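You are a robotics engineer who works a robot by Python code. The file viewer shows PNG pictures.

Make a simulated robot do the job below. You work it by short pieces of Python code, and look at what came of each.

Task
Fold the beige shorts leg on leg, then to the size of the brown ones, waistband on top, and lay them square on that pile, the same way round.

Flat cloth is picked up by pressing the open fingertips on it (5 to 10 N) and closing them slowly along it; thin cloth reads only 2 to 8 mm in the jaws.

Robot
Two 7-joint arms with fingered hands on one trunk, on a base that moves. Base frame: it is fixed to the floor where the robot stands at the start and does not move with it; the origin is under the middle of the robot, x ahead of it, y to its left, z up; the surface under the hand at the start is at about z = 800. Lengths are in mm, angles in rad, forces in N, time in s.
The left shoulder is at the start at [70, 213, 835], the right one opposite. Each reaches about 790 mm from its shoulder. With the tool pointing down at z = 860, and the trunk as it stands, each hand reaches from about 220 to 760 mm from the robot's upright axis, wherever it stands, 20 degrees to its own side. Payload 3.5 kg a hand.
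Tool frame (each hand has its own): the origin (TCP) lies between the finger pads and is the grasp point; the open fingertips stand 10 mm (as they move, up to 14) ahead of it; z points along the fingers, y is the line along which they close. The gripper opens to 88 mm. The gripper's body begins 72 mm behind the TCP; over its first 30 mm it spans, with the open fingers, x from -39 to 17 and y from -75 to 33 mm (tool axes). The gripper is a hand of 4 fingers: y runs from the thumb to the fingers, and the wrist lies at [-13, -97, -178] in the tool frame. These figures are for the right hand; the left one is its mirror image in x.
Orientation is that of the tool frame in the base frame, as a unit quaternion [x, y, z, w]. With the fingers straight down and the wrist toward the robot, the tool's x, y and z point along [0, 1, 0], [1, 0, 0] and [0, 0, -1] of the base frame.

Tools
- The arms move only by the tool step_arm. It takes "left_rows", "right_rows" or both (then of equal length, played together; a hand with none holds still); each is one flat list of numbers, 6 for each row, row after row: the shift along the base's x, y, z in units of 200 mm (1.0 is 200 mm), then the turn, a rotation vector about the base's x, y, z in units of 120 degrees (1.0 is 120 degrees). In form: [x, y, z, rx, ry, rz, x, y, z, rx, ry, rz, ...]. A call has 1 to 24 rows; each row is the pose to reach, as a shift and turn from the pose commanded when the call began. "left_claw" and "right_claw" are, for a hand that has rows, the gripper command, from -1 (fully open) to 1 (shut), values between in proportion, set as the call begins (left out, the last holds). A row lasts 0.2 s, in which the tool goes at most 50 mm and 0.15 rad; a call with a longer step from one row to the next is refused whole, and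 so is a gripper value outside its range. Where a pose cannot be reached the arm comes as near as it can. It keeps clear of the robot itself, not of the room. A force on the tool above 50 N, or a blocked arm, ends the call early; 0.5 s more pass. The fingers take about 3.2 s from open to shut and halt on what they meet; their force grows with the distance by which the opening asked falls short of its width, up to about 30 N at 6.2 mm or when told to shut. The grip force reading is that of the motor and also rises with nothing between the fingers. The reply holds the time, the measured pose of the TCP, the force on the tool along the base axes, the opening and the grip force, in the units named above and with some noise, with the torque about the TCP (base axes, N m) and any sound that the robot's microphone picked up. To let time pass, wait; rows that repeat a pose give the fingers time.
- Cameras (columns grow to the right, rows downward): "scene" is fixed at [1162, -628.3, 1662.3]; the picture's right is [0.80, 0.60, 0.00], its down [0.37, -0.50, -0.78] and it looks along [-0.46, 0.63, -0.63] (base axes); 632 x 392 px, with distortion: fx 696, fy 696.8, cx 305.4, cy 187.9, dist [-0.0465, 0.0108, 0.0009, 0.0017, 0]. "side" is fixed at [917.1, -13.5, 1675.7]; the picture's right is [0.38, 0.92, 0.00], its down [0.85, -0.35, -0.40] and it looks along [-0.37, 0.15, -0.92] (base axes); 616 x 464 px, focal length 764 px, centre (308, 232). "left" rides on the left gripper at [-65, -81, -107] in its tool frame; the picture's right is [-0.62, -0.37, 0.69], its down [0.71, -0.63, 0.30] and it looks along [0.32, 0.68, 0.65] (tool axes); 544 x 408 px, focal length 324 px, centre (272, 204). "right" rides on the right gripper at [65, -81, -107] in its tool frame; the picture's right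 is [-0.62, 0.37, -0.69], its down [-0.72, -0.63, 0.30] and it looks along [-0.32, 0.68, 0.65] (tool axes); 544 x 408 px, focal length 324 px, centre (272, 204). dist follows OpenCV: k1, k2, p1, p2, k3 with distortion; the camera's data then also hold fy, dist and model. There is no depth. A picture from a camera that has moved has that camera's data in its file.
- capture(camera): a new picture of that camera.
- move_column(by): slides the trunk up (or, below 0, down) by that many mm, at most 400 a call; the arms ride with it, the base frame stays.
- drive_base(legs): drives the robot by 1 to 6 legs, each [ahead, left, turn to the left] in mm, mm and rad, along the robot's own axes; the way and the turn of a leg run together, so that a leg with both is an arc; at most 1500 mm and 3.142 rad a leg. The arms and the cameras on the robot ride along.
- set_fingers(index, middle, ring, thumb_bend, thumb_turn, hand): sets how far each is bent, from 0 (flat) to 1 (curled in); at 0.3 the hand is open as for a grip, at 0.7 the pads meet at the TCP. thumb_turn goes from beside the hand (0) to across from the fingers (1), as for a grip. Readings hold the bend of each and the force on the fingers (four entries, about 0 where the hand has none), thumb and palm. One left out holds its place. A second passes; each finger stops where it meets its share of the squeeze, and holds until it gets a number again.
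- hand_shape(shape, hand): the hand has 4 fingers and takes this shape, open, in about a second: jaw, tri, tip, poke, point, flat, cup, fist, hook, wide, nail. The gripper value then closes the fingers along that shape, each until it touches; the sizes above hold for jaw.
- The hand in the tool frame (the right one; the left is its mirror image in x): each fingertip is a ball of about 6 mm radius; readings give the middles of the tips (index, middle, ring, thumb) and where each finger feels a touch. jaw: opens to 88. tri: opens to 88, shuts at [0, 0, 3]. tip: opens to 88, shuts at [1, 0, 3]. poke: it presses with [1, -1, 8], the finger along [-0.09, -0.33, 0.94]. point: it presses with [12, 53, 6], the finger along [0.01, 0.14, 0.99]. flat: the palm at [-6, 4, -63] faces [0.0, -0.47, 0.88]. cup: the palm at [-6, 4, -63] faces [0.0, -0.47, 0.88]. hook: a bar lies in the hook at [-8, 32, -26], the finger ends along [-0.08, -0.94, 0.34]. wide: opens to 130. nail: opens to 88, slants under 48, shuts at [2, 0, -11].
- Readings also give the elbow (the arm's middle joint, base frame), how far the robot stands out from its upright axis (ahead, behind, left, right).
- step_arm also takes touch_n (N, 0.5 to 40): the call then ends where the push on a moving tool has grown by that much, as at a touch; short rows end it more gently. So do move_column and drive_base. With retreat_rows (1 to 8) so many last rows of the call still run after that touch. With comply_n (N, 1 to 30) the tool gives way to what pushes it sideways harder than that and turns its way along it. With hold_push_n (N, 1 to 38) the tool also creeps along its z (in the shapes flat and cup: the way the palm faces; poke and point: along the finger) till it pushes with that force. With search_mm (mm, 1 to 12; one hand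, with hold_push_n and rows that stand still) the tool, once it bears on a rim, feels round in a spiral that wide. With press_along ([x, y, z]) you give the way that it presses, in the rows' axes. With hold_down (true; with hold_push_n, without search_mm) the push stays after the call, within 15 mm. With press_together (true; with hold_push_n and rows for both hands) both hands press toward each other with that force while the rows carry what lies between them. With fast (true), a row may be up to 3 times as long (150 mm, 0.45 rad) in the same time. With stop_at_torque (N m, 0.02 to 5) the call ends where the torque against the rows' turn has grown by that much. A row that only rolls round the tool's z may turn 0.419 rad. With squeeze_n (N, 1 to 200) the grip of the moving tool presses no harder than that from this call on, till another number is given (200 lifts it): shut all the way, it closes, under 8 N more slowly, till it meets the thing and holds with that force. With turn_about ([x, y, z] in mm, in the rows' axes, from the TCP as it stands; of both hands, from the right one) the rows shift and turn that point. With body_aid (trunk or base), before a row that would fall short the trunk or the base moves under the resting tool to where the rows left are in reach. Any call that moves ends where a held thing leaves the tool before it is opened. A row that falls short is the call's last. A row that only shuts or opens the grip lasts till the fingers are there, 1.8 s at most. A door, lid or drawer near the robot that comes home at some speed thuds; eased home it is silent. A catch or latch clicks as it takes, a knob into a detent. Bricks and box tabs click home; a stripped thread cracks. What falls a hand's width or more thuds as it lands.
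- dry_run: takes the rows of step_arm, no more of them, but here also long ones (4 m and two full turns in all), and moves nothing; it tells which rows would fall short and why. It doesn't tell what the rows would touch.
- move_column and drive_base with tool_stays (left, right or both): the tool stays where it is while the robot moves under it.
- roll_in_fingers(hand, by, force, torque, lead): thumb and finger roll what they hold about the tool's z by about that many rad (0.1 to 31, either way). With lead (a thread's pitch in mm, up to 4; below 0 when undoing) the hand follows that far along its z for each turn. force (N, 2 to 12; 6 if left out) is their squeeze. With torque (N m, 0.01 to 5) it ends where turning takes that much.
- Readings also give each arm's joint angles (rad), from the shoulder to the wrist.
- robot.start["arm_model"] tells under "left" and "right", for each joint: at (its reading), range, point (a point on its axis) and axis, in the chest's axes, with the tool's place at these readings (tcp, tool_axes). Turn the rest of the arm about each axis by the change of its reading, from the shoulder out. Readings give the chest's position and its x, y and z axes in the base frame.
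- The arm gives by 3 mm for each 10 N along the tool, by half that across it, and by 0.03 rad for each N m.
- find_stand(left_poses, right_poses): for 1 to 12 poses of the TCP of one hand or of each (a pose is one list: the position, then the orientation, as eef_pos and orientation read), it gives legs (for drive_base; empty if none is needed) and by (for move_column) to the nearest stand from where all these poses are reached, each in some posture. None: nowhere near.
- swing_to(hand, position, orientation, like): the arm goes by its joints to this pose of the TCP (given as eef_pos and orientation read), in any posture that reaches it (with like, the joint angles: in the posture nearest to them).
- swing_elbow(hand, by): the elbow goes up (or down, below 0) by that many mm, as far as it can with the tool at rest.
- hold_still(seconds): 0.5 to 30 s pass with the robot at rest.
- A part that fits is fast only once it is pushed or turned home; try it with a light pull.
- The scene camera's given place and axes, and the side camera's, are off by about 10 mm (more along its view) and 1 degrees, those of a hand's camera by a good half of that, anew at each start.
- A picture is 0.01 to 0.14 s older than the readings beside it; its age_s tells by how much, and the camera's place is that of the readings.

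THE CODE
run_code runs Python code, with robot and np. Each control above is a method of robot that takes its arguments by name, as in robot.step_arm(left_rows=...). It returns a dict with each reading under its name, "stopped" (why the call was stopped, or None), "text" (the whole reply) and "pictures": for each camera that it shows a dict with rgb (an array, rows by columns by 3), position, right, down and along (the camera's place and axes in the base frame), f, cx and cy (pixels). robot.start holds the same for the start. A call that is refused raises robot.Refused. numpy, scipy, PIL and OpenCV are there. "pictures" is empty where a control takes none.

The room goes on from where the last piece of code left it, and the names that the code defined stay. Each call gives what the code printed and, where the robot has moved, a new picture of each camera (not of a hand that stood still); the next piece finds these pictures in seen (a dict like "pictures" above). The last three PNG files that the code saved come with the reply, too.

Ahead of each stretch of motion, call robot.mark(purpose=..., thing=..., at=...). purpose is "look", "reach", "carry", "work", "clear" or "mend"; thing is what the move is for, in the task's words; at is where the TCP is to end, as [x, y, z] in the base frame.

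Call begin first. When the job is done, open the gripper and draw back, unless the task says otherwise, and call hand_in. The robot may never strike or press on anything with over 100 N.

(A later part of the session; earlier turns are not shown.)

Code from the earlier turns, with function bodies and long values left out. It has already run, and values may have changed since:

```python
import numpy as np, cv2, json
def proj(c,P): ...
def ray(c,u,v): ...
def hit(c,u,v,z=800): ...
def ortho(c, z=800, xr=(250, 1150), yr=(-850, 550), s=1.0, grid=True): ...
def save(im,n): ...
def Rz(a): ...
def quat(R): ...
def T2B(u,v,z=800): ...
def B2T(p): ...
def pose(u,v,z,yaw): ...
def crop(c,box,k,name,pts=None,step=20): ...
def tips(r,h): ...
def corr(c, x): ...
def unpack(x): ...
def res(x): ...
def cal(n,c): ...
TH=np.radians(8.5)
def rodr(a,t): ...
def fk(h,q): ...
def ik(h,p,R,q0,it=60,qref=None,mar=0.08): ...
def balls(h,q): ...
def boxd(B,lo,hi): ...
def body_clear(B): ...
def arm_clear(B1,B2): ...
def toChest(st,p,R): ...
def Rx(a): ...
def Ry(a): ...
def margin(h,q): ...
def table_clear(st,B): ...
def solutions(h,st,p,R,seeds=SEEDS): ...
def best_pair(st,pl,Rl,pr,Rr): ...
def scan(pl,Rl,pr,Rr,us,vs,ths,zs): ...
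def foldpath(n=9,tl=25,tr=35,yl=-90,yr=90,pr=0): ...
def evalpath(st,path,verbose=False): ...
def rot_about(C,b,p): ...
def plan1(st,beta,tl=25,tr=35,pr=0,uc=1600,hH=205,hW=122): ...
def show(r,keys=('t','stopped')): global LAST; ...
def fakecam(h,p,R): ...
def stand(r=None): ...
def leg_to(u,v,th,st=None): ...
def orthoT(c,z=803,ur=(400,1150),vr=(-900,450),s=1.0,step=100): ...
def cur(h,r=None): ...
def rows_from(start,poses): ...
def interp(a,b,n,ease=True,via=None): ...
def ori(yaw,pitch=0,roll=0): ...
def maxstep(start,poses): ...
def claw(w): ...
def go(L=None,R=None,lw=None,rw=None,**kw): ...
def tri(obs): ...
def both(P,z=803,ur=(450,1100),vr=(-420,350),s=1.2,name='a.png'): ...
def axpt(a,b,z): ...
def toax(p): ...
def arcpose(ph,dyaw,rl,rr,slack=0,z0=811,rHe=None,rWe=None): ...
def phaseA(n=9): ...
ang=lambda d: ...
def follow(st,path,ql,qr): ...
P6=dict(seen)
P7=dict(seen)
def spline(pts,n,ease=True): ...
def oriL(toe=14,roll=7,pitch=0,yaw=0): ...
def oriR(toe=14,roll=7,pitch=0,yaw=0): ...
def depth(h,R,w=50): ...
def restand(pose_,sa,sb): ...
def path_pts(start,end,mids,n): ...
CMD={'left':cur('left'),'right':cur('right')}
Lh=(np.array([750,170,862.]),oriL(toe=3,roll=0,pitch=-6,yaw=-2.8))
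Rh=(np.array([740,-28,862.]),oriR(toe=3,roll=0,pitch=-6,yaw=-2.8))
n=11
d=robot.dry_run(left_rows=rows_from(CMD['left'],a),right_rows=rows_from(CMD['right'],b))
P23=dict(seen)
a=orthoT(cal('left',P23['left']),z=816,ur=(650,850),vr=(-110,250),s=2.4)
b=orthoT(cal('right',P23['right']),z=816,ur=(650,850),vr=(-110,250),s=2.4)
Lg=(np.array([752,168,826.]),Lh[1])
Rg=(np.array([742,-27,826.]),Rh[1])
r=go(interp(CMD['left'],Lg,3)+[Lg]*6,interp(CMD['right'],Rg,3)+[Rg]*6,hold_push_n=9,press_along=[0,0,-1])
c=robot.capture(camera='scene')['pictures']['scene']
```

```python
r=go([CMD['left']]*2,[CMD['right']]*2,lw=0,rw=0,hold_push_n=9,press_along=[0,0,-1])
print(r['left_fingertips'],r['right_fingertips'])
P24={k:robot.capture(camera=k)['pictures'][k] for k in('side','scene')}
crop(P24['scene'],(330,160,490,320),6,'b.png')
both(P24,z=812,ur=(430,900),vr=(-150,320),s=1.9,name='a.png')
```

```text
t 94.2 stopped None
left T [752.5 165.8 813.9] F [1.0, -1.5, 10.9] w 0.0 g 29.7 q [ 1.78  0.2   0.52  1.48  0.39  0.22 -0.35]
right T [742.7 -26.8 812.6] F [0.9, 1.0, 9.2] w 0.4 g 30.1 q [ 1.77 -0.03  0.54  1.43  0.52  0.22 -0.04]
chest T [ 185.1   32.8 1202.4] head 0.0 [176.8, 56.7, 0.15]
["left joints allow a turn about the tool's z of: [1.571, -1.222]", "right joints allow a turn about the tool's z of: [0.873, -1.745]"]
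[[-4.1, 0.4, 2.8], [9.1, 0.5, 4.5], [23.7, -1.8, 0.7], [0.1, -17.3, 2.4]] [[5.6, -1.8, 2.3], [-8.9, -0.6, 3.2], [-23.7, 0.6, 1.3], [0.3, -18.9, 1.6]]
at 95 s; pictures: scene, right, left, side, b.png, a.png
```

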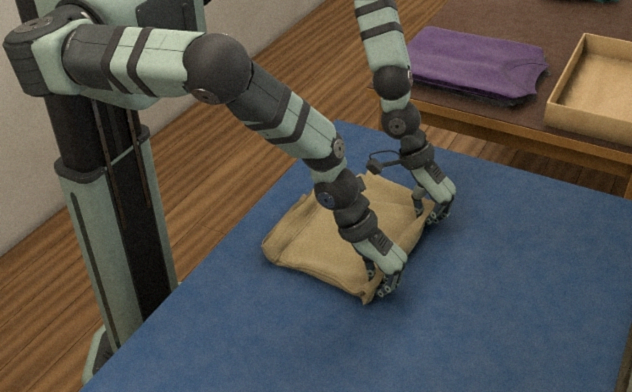

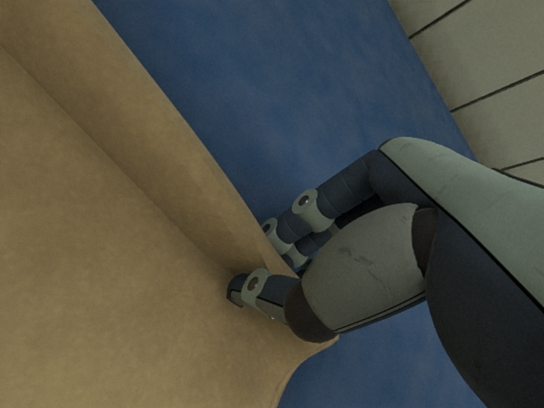

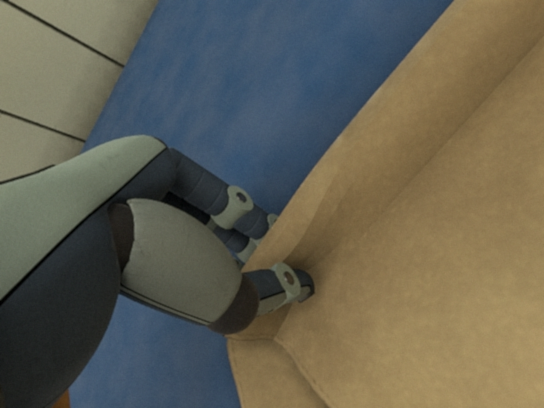

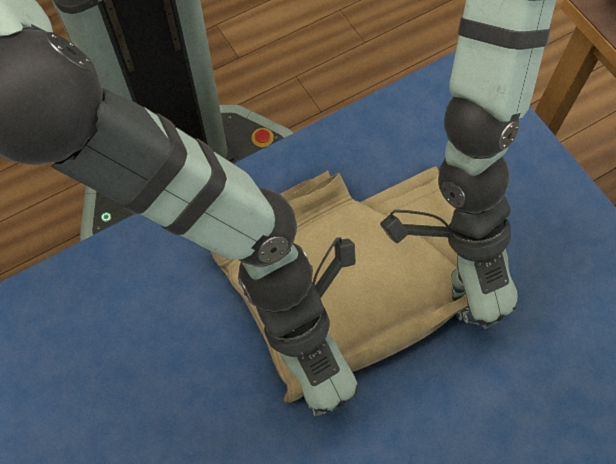

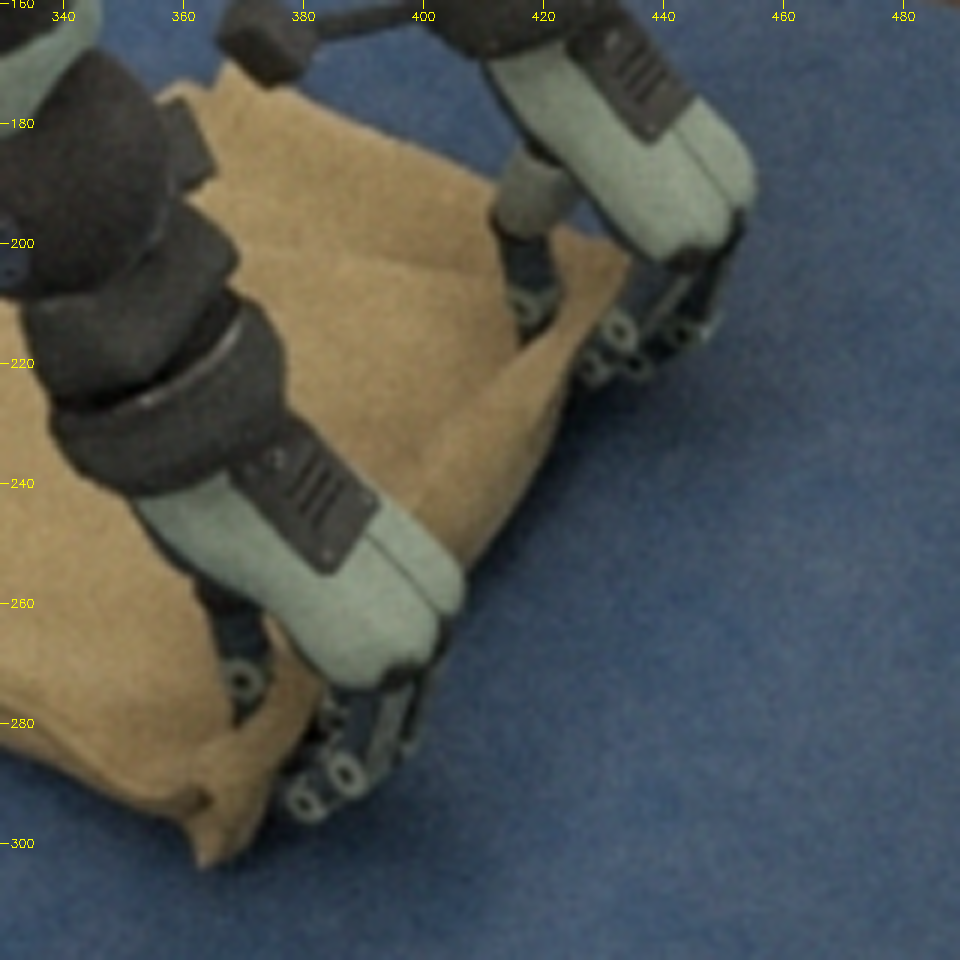

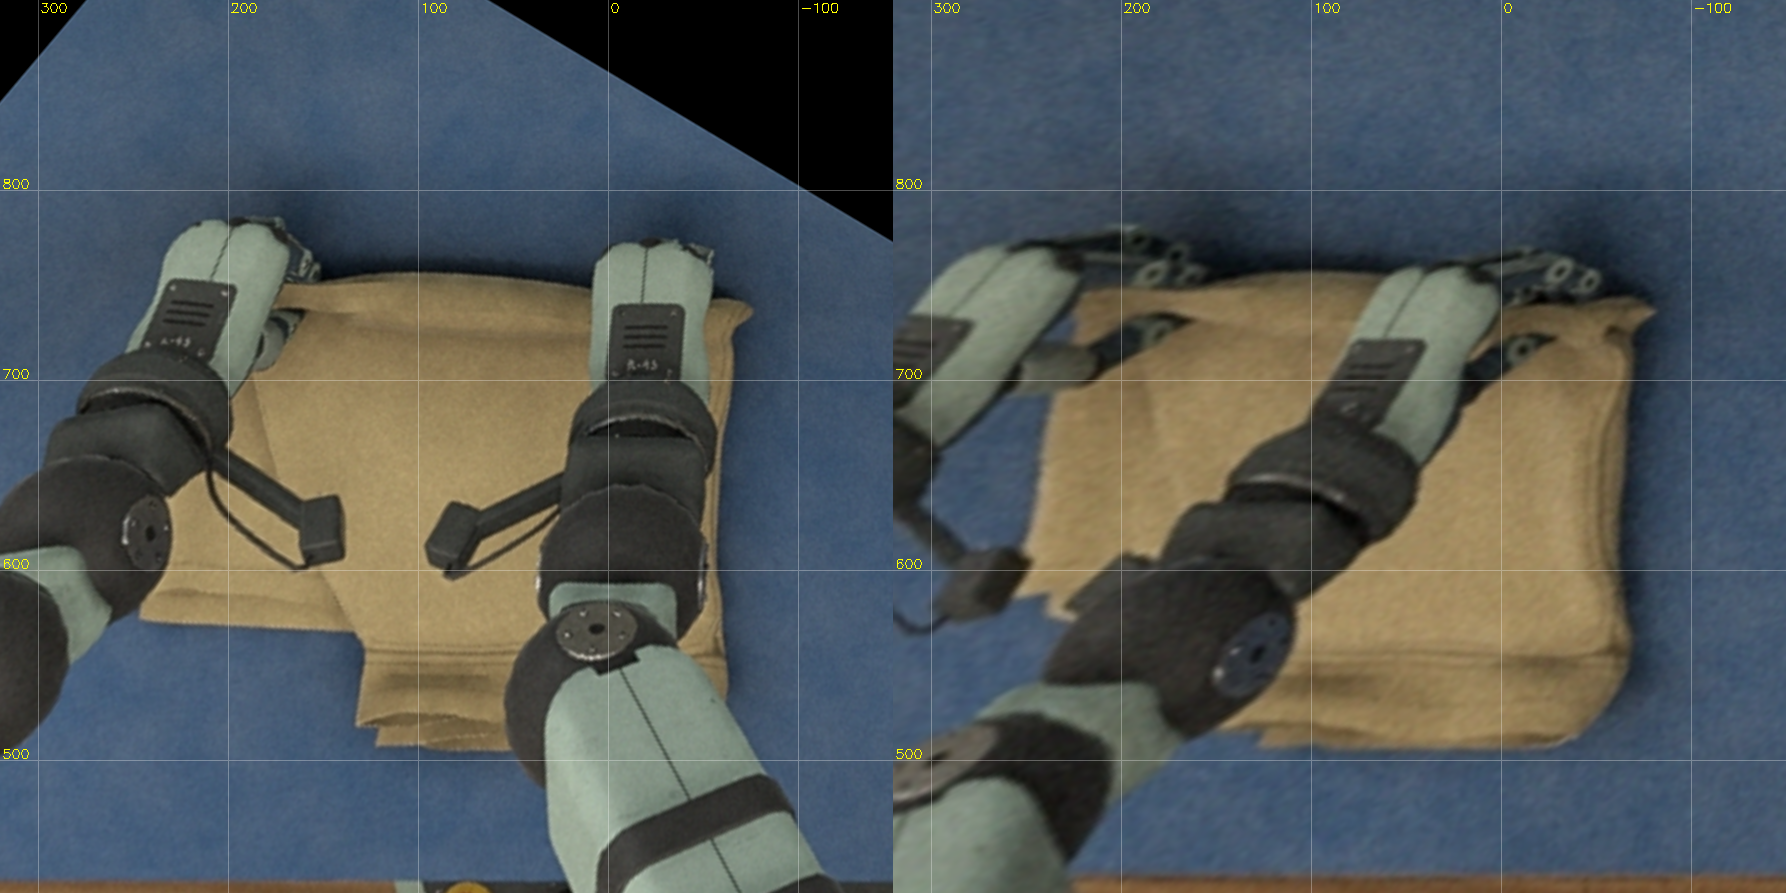

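```python
robot.mark(purpose='carry',thing='folded beige shorts onto the brown pile',at=T2B(735,-715,845).tolist())
La=(np.array([715,167,895.]),oriL(toe=3,roll=0,pitch=-10,yaw=-2)); Ra=(np.array([708,-25,895.]),oriR(toe=3,roll=0,pitch=-10,yaw=-2))
Lb=(np.array([530,170,1115.]),oriL(toe=3,roll=0,pitch=-20)); Rb=(np.array([530,-22,1115.]),oriR(toe=3,roll=0,pitch=-20))
n=18
a=path_pts(CMD['left'],Lb,[La[0],(625,169,1010)],n); b=path_pts(CMD['right'],Rb,[Ra[0],(622,-23,1010)],n)
d=robot.dry_run(left_rows=rows_from(CMD['left'],a),right_rows=rows_from(CMD['right'],b)); print(d['text'].split('\n')[0:2])
follow(stand(),list(zip(a,b))[2::3],np.array(LAST['left_joint angles']),np.array(LAST['right_joint angles']))
if 'every row' in d['text']:
    r=go(a,b)
    print(r['left_fingertips'],r['right_fingertips'])
```

```text
['every row is in reach', 'left fingertips at the last pose, as now bent (base frame): [[498.0, 242.0, 1107.0], [497.0, 257.0, 1106.0], [495.0, 272.0, 1109.0], [482.0, 247.0, 1114.0]]']
0 0 [146. 119. 142. 140.  12.] [ 1.92  0.24  0.54  1.61  0.46  0.18 -0.31] [ 1.91 -0.01  0.57  1.56  0.56  0.16 -0.01]
0 0 [141. 109. 200. 199.  12.] [ 2.1   0.29  0.58  1.81  0.55  0.12 -0.24] [2.1  0.03 0.62 1.74 0.61 0.08 0.05]
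0 0 [139. 102. 261. 260.  12.] [ 2.31  0.36  0.63  2.01  0.66  0.03 -0.14] [ 2.3   0.08  0.7   1.94  0.66 -0.03  0.13]
0 0 [146. 106. 320. 319.  12.] [ 2.5   0.44  0.73  2.18  0.79 -0.12 -0.06] [ 2.48  0.16  0.81  2.09  0.73 -0.18  0.2 ]
0 0 [128. 115. 369. 369.  11.] [ 2.62  0.54  0.88  2.28  0.94 -0.3   0.01] [ 2.6   0.25  0.96  2.18  0.84 -0.34  0.24]
0 0 [108. 105. 404. 404.  11.] [ 2.69  0.61  1.02  2.33  1.06 -0.45  0.05] [ 2.66  0.33  1.1   2.22  0.94 -0.48  0.26]
t 98.6 stopped None
left T [ 529.1  171.2 1110.2] F [0.5, -6.5, -1.2] w 0.0 g 29.9 q [ 2.78  0.57  0.92  2.37  0.95 -0.45  0.08]
right T [ 528.7  -20.5 1110.8] F [-0.8, 6.1, -1.2] w 0.0 g 29.6 q [ 2.73  0.29  1.02  2.25  0.83 -0.48  0.31]
chest T [ 185.2   33.3 1202.8] head 0.0 [176.8, 56.7, 0.15]
["left joints allow a turn about the tool's z of: [3.84, -1.396]", "right joints allow a turn about the tool's z of: [1.047, -4.189]"]
[[-4.7, -0.1, 2.5], [9.2, -0.2, 2.5], [23.7, -1.8, 0.7], [-0.3, -14.5, 2.2]] [[5.6, -1.8, 2.3], [-9.1, -2.0, 2.8], [-23.7, 0.6, 1.3], [1.3, -17.7, 1.9]]
at 99 s; pictures: scene, right, left, side
```

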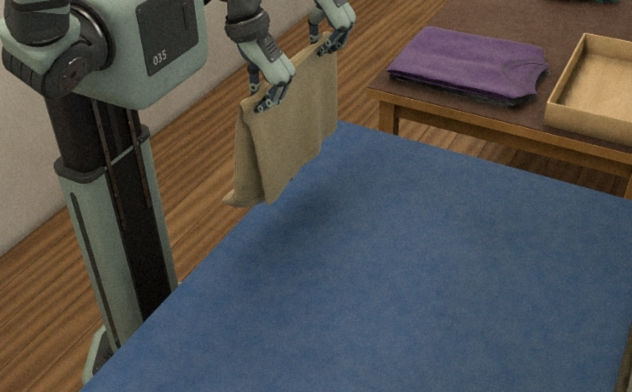

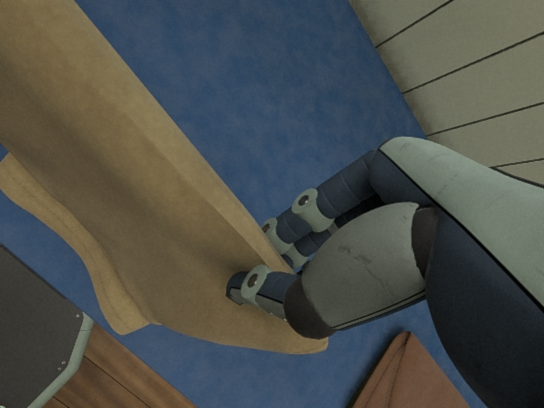

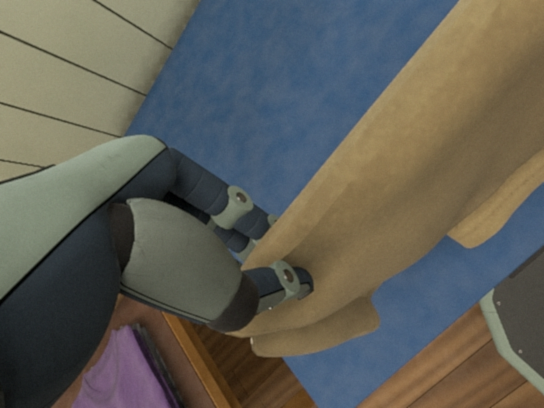

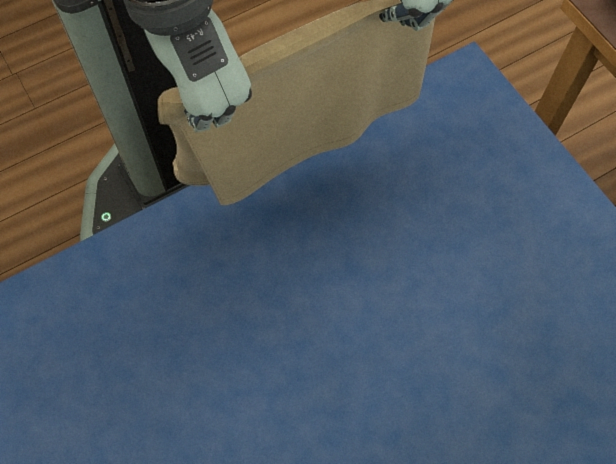

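```python
P25=dict(seen)
crop(P25['scene'],(200,10,370,230),5,'a.png'); crop(P25['side'],(140,0,460,220),4,'b.png')
cs,cd,cr,cl=[cal(k,P25[k]) for k in('scene','side','right','left')]
print('waist right end',tri([(cs,(224,202)),(cr,(121,335))]))
print('hem right',tri([(cs,(269,203)),(cd,(224,204))]))
print('hem left',tri([(cs,(337,128)),(cd,(419,98))]))
```

```text
waist right end (array([448.9, -53.5, 900.2]), [1.3, 2.6])
hem right (array([531. , -31.3, 912.7]), [0.2, 0.3])
hem left (array([521.9, 241.7, 903.6]), [0.4, 0.6])
at 99 s; pictures: a.png, b.png
```

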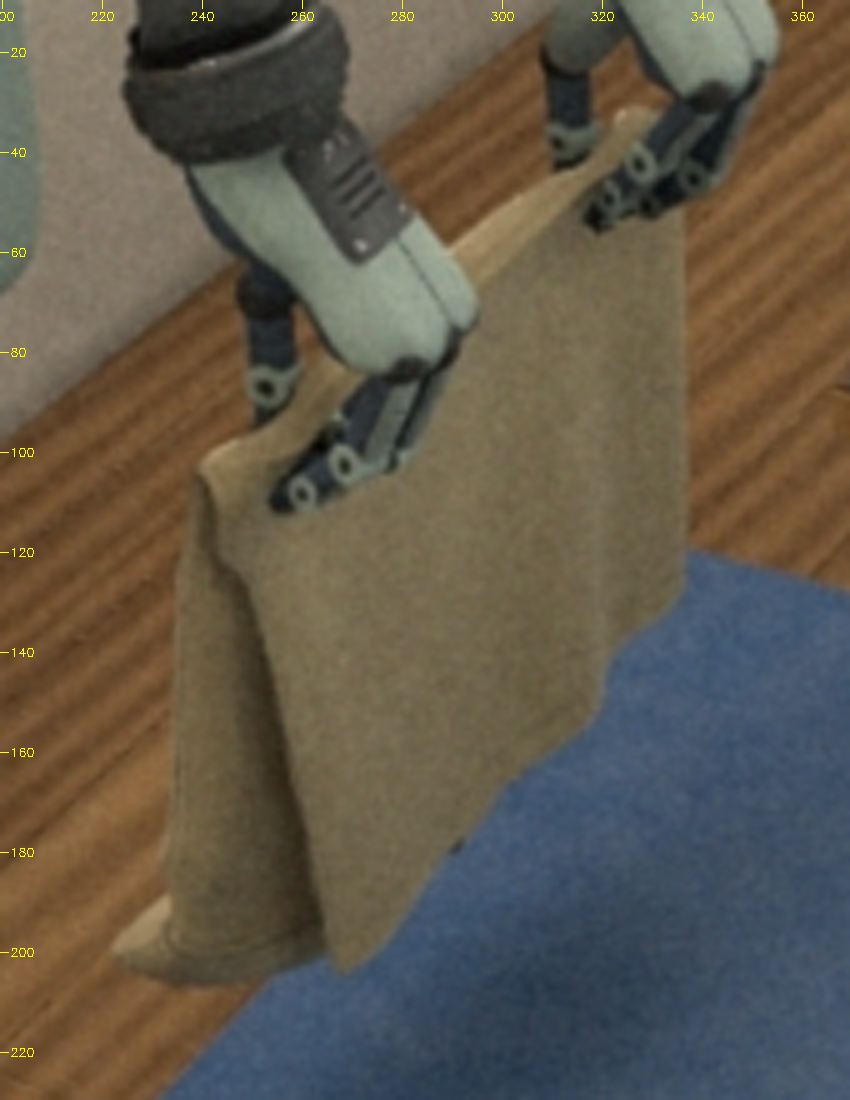

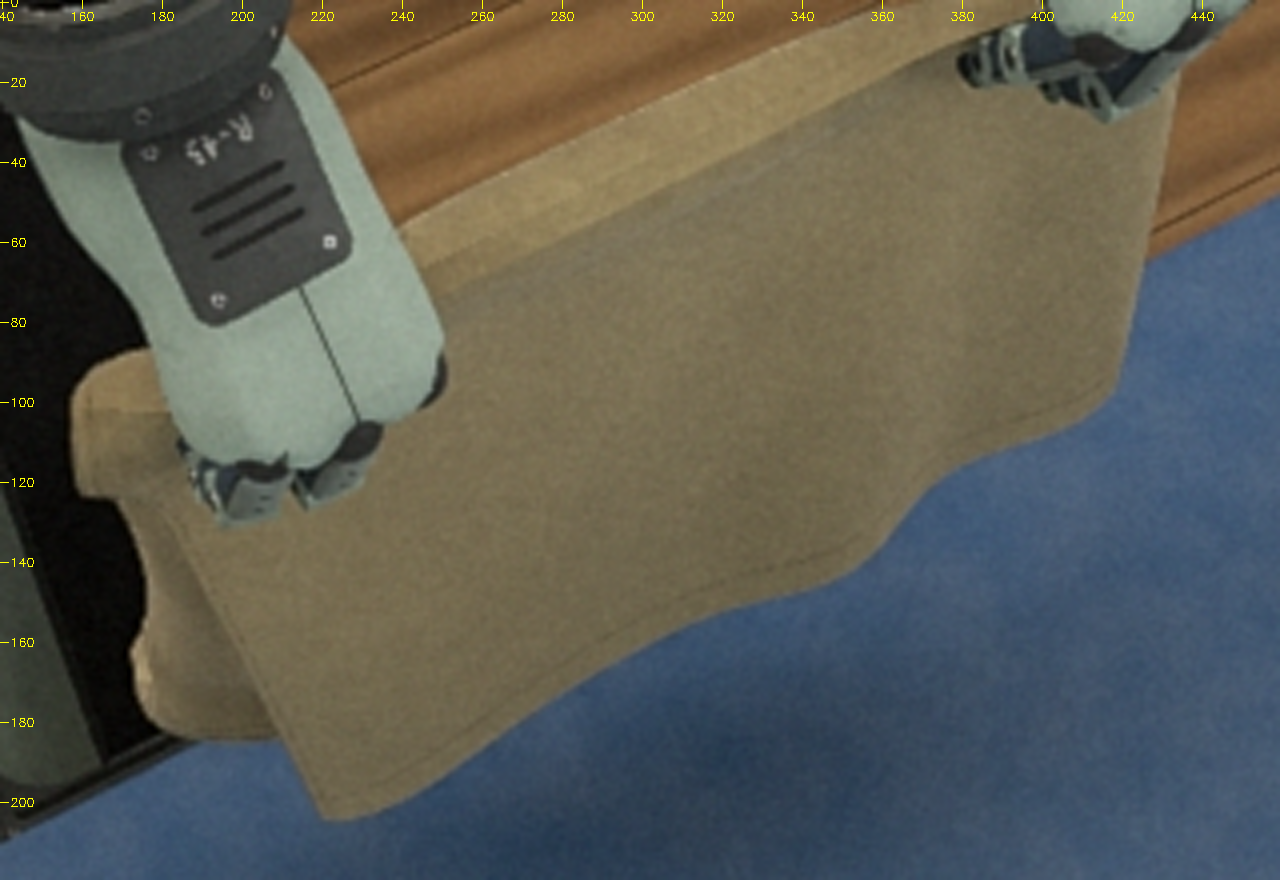

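```python
c6=cal('left',P6['left']); c7=cal('left',P7['left'])
for c,uv in[(c6,(244,54)),(c6,(270,10)),(c7,(280,27)),(c7,(297,2))]: print(B2T(hit(c,*uv,0)).round())
print('kink',tri([(cs,(233,197)),(cd,(173.5,165))]))
save(orthoT(c7,z=0,ur=(-600,1200),vr=(-2600,0),s=0.4),'a.png')
a=crop(P25['right'],(0,130,240,370),3,None); b=crop(P25['left'],(230,150,470,390),3,None); save(np.hstack([a,b]),'b.png')
print(LAST['stands out'])
print(robot.find_stand(left_poses=[list(T2B(730,-528,870))+quat(Rz(TH)@oriL(3,0,-30))],right_poses=[list(T2B(730,-720,870))+quat(Rz(TH)@oriR(3,0,-30))])['text'])
```

```text
[  151. -2242.     0.]
[ -206. -2233.     0.]
[  -94. -1967.     0.]
[ -275. -1940.     0.]
kink (array([470.9, -58.4, 926.3]), [3.2, 4.9])
[400.0, 260.0, 430.0, 340.0]
legs: [[150.0, -450.0, 0.0], [0.0, 0.0, -0.262]]
by: 0.0
at 102 s; pictures: scene, side, a.png, b.png
```

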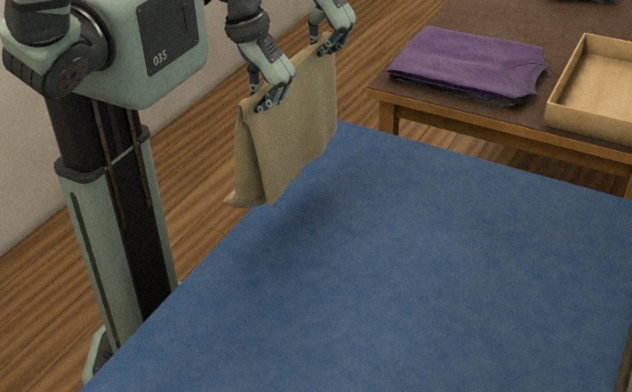

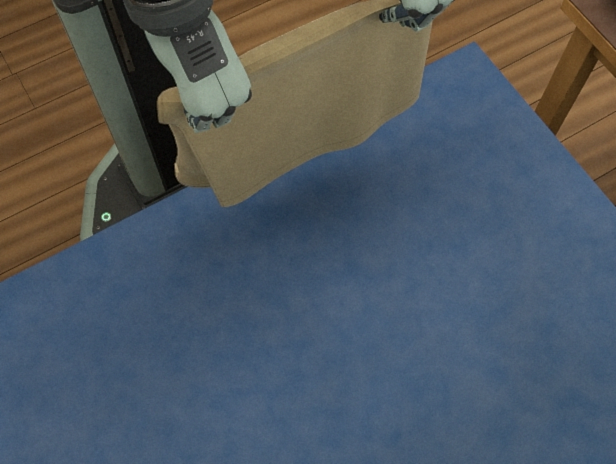

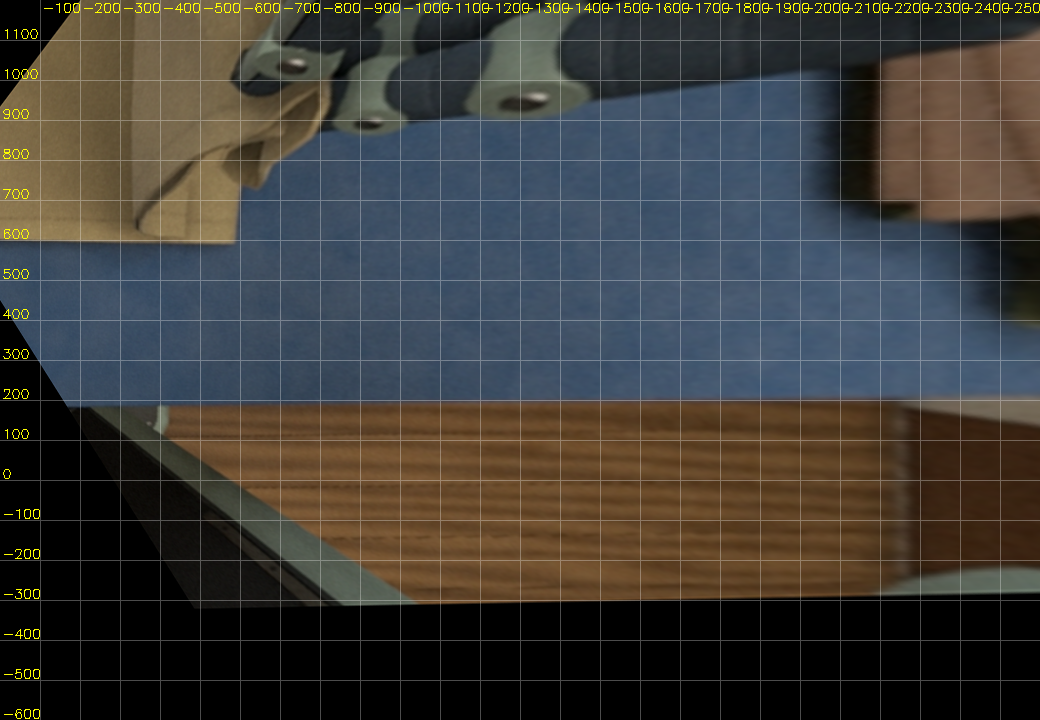

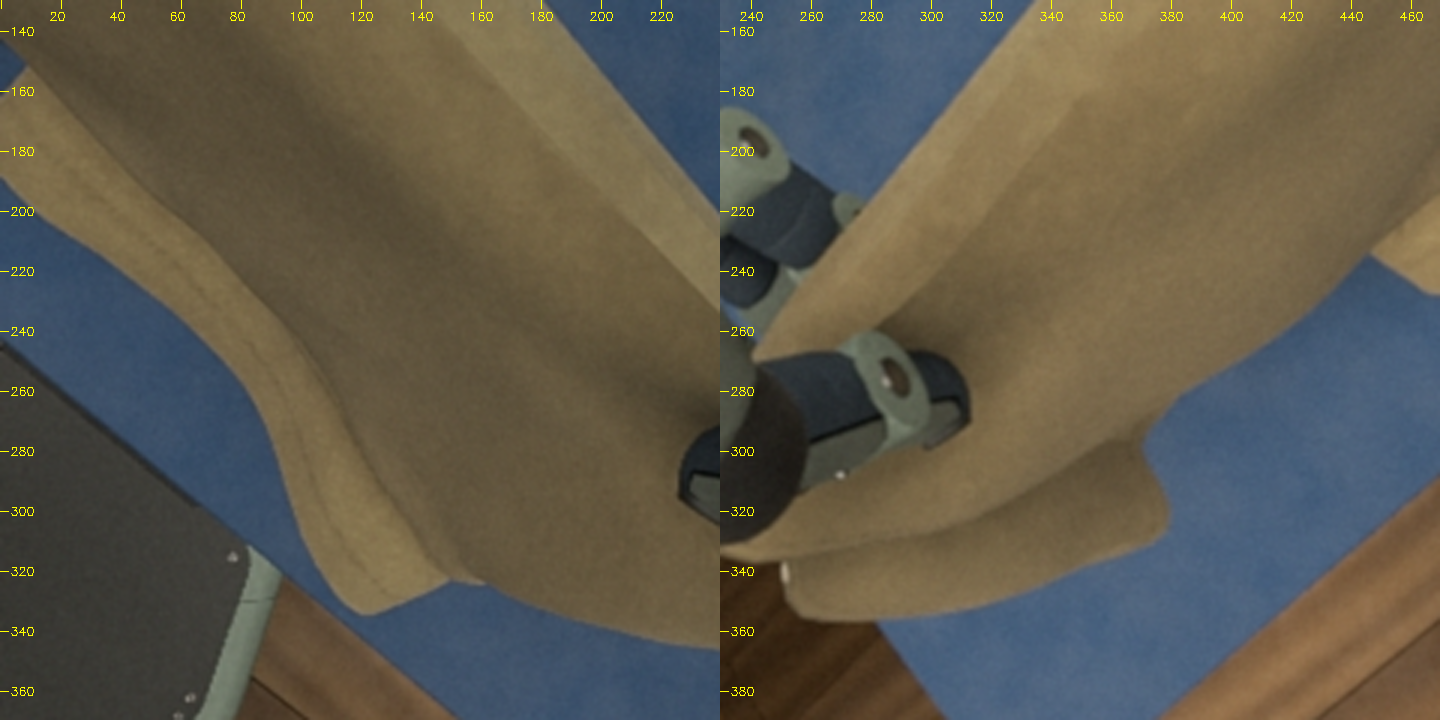

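```python
r=robot.drive_base(legs=[[0,-699,0]]); show(r)
CMD={'left':cur('left'),'right':cur('right')}
print(r['left_fingertips'],r['right_fingertips'])
```

```text
t 107.2 stopped None
left T [ 529.1 -547.1 1109.4] F [0.9, -6.8, -1.5] w 0.0 g 29.9 q [ 2.78  0.57  0.92  2.37  0.95 -0.45  0.08]
right T [ 528.8 -738.9 1110.3] F [-0.9, 6.3, -1.2] w 0.0 g 30.3 q [ 2.73  0.29  1.02  2.25  0.83 -0.48  0.31]
chest T [ 186.3 -685.1 1202.8] head 0.0 [279.7, -652.1, 0.151]
[[-4.7, -0.1, 2.5], [9.2, -0.2, 2.5], [23.7, -1.8, 0.7], [-0.3, -14.5, 2.2]] [[5.6, -1.8, 2.3], [-9.1, -2.0, 2.8], [-23.7, 0.6, 1.3], [1.3, -17.7, 1.9]]
at 107 s; pictures: scene, right, left, side
```

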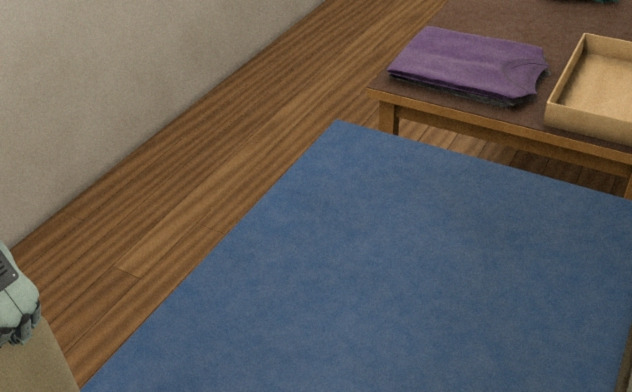

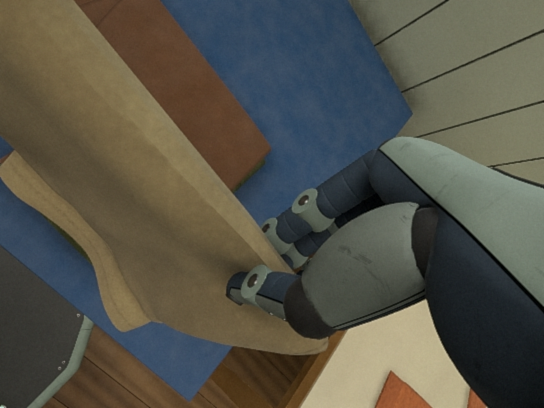

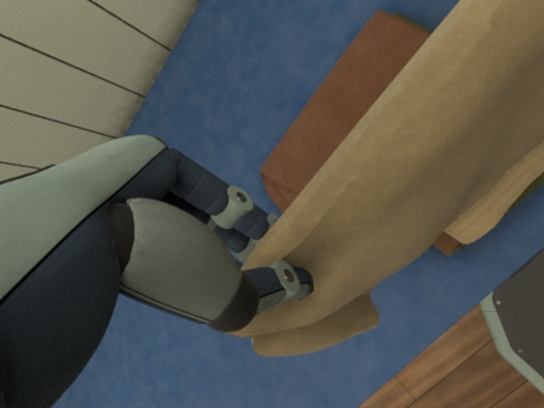

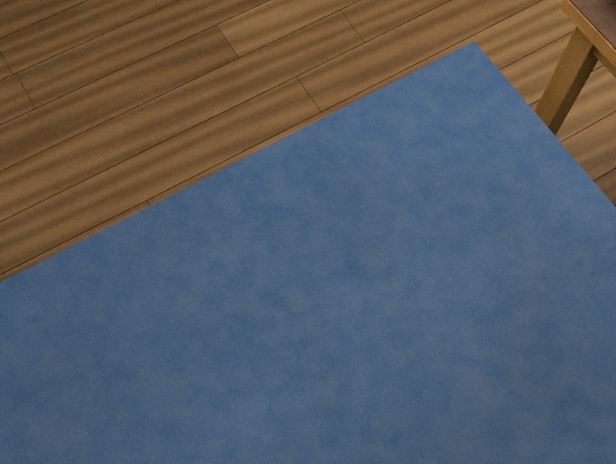

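```python
P26=dict(seen); cr,cl=cal('right',P26['right']),cal('left',P26['left'])
print('pile far right',tri([(cr,(270,149)),(cl,(380,10.5))]),B2T(hit(cr,270,149,823)).round(),B2T(hit(cl,380,10.5,823)).round())
print('pile far left',B2T(hit(cl,260,171,823)).round(),'pile waist left',B2T(hit(cl,447,255,823)).round())
print('band left end',tri([(cr,(0,172)),(cl,(466,245))]))
for z in (880,900,920): print(z,'band right tip',B2T(hit(cr,122,332,z)).round(),'band left',B2T(hit(cl,466,245,z)).round(),'inner leg',B2T(hit(cl,379,322,z)).round(),B2T(hit(cl,256,354,z)).round())
```

```text
pile far right (array([ 751.1, -760.1,  821.7]), [0.1, 0.1]) [ 750. -760.  823.] [ 750. -760.  823.]
pile far left [ 748. -487.  823.] pile waist left [ 482. -577.  823.]
band left end (array([ 478. , -599.5,  885.1]), [1.5, 1.4])
880 band right tip [ 447. -778.  880.] band left [ 477. -599.  880.] inner leg [ 479. -482.  880.] [ 548. -329.  880.]
900 band right tip [ 449. -772.  900.] band left [ 477. -600.  900.] inner leg [ 479. -489.  900.] [ 544. -345.  900.]
920 band right tip [ 451. -767.  920.] band left [ 477. -600.  920.] inner leg [ 479. -496.  920.] [ 540. -360.  920.]
at 107 s; pictures: none, as the robot has not moved
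```

```python
La=(np.array([590,-529,1008.]),oriL(toe=3,roll=0,pitch=-24)); Ra=(np.array([590,-717.5,1008.]),oriR(toe=3,roll=0,pitch=-24))
n=10
a=path_pts(CMD['left'],La,[(553,-531,1078),(562,-529,1048)],n); b=path_pts(CMD['right'],Ra,[(553,-720,1078),(562,-717.5,1048)],n)
r=go(a,b)
```

```text
t 111.7 stopped None
left T [ 590.4 -530.2 1008.2] F [-0.4, -1.1, -0.9] w 0.0 g 30.2 q [ 2.4   0.54  0.78  2.17  0.9  -0.19 -0.12]
right T [ 590.1 -719.6 1007.8] F [-0.2, 0.6, -0.7] w 0.0 g 29.9 q [ 2.4   0.12  0.85  2.02  0.73 -0.28  0.2 ]
chest T [ 187.3 -686.1 1202.4] head 0.0 [279.7, -652.2, 0.151]
["left joints allow a turn about the tool's z of: [4.014, -1.222]", "right joints allow a turn about the tool's z of: [0.873, -4.189]"]
at 112 s; pictures: scene, right, left, side
```

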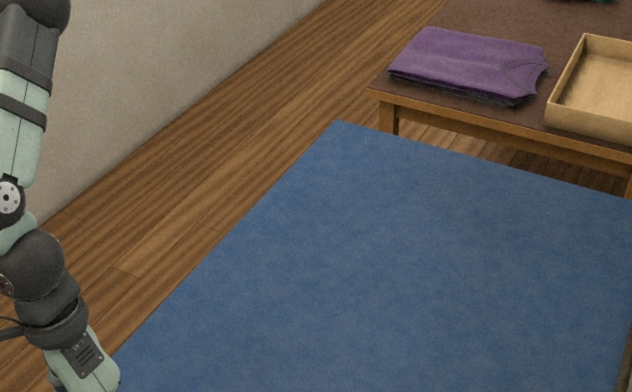

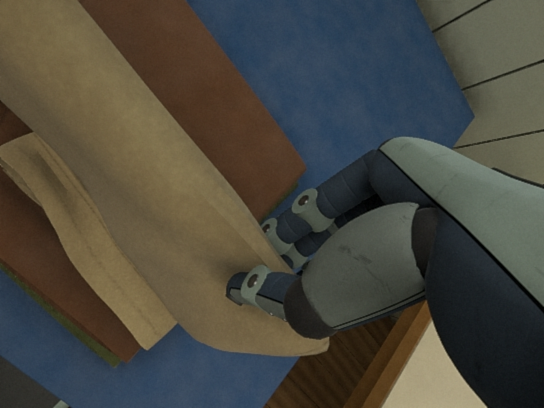

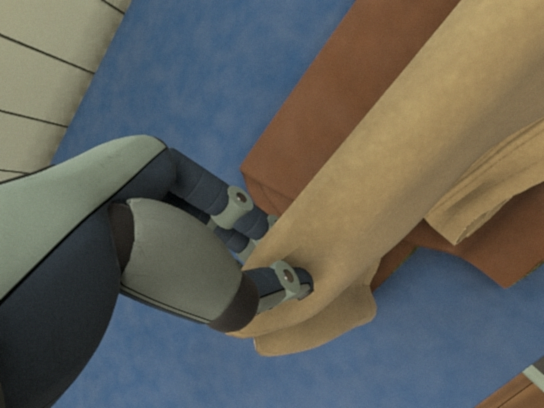

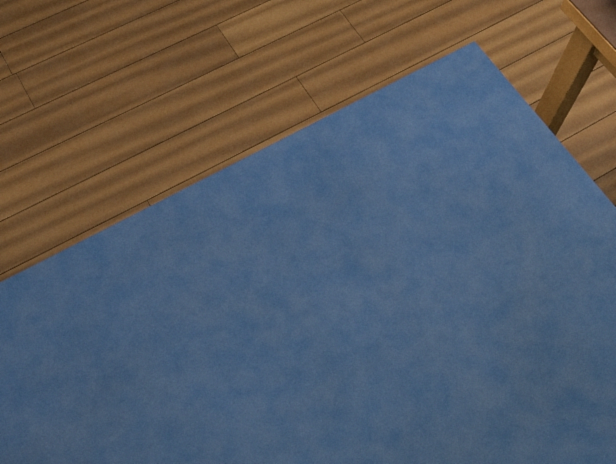

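```python
P27=dict(seen); cr,cl=cal('right',P27['right']),cal('left',P27['left'])
a=orthoT(cl,z=826,ur=(440,800),vr=(-830,-400),s=2); b=orthoT(cr,z=826,ur=(440,800),vr=(-830,-400),s=2)
save(np.hstack([a,b]),'a.png')
print('band left end',tri([(cr,(0,150)),(cl,(456,245))]))
for z in (826,840,855): print(z,B2T(hit(cr,146,349,z)).round(),B2T(hit(cl,456,245,z)).round(),B2T(hit(cl,374,318,z)).round())
a=crop(P27['right'],(0,120,240,380),3,None); b=crop(P27['left'],(304,110,544,370),3,None); save(np.hstack([a,b]),'b.png')
```

```text
band left end (array([ 536. , -578.4,  840.7]), [7.3, 6.1])
826 [ 504. -772.  826.] [ 530. -577.  826.] [ 532. -478.  826.]
840 [ 506. -767.  840.] [ 531. -578.  840.] [ 533. -483.  840.]
855 [ 508. -762.  855.] [ 532. -578.  855.] [ 534. -489.  855.]
at 112 s; pictures: a.png, b.png
```

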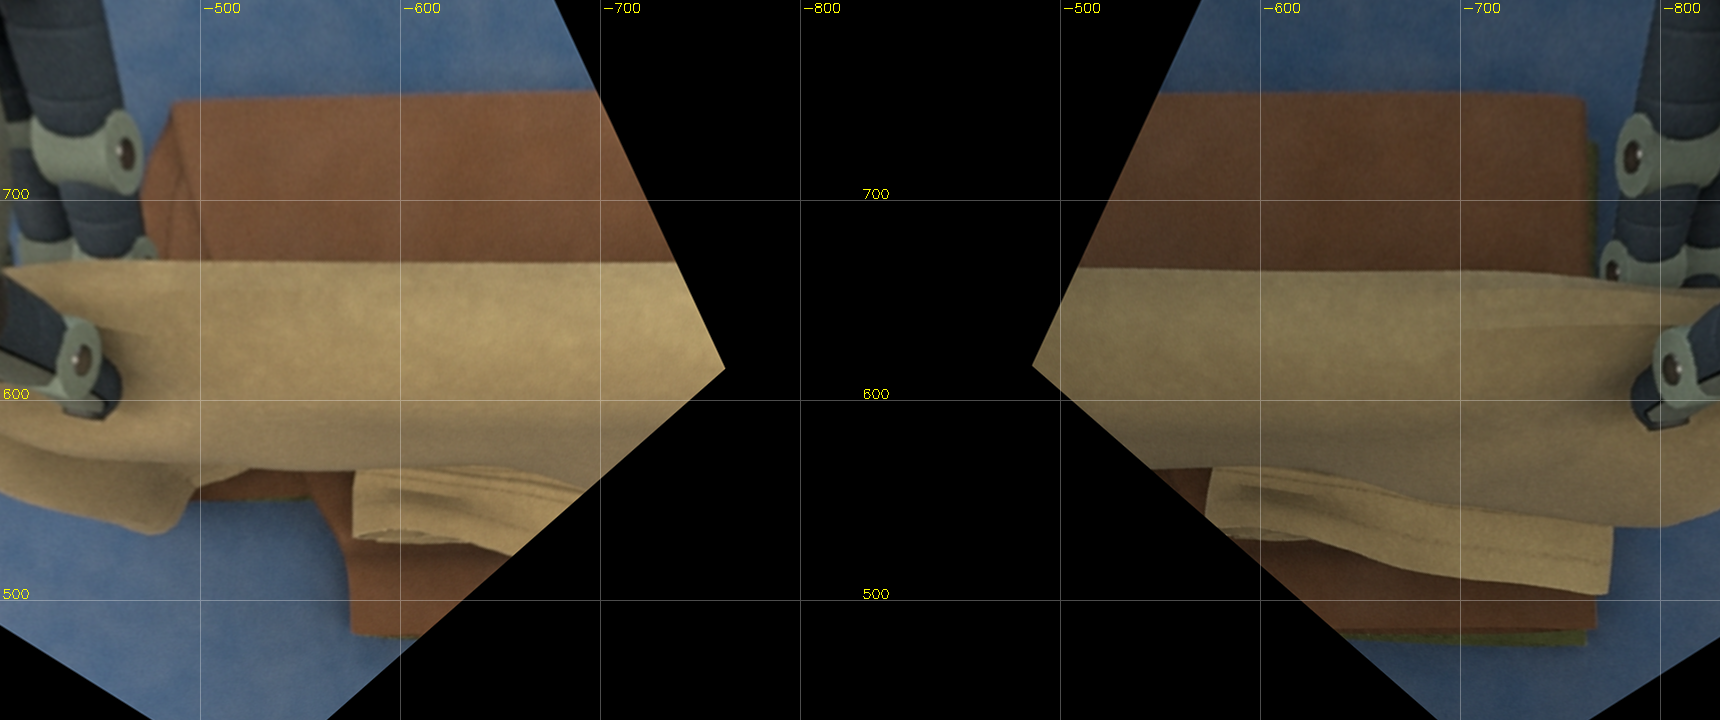

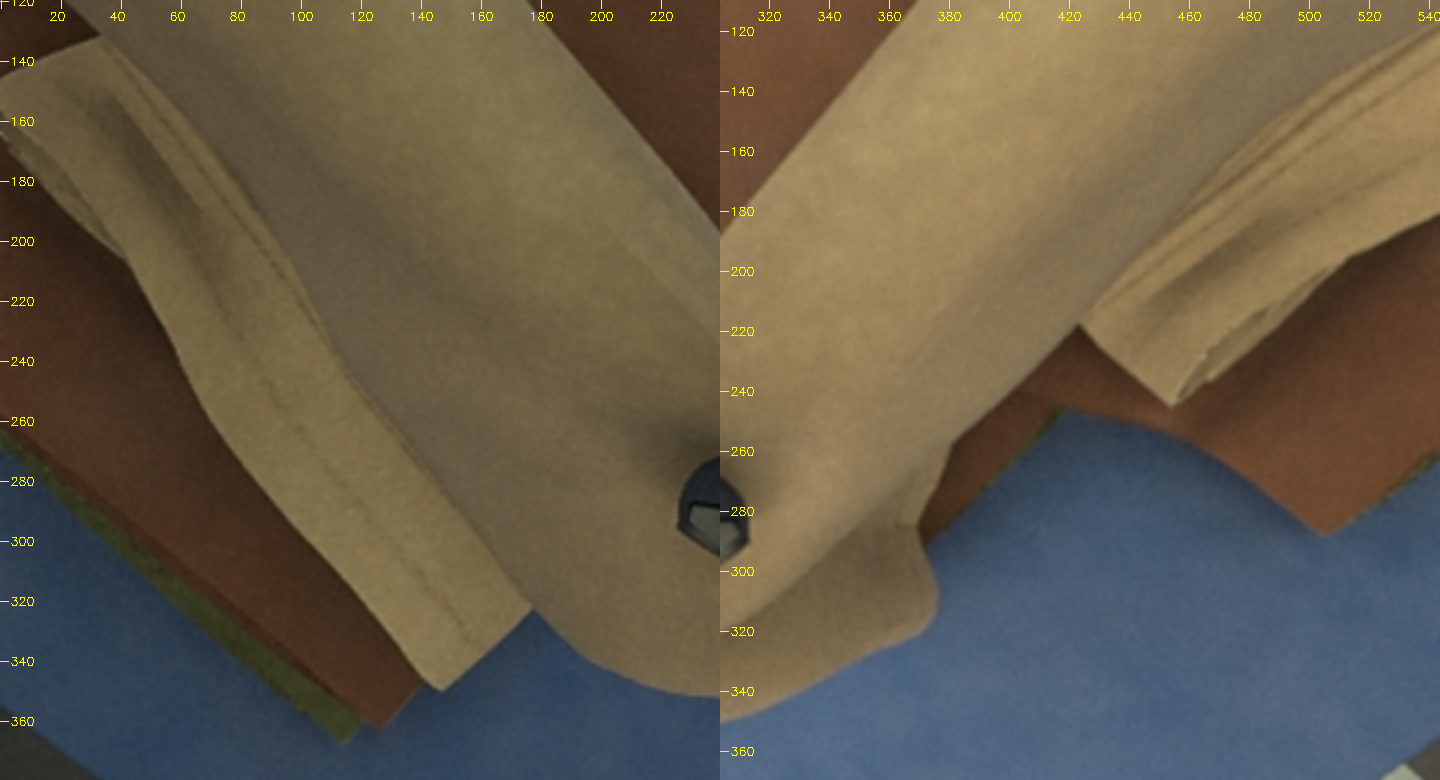

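```python
robot.mark(purpose='mend',thing='beige waistband, landed too far on the pile',at=T2B(540,-714,1030).tolist())
La=(np.array([540,-525.5,1028.]),oriL(toe=3,roll=0,pitch=-26)); Ra=(np.array([540,-714,1028.]),oriR(toe=3,roll=0,pitch=-26))
n=11
a=path_pts(CMD['left'],La,[(578,-528,1048),(552,-526,1066),(537,-525.5,1055)],n); b=path_pts(CMD['right'],Ra,[(578,-716.5,1048),(552,-714.5,1066),(537,-714,1055)],n)
r=go(a,b)
P28={k:robot.capture(camera=k)['pictures'][k] for k in('left','right')}
cr,cl=cal('right',P28['right']),cal('left',P28['left'])
a=orthoT(cl,z=828,ur=(420,800),vr=(-830,-400),s=2); b=orthoT(cr,z=828,ur=(420,800),vr=(-830,-400),s=2)
save(np.hstack([a,b]),'a.png')
```

```text
t 114.5 stopped None
left T [ 541.1 -527.  1028.6] F [0.2, -1.7, -1.1] w 0.0 g 29.7 q [ 2.52  0.6   0.81  2.34  0.92 -0.25 -0.02]
right T [ 540.6 -716.2 1027.9] F [0.2, 1.3, -0.6] w 0.0 g 29.7 q [ 2.48  0.15  0.94  2.17  0.76 -0.33  0.32]
chest T [ 187.2 -686.1 1202.6] head 0.0 [279.7, -652.2, 0.151]
["left joints allow a turn about the tool's z of: [3.665, -1.396]", "right joints allow a turn about the tool's z of: [0.873, -4.189]"]
at 115 s; pictures: scene, right, left, side, a.png
```

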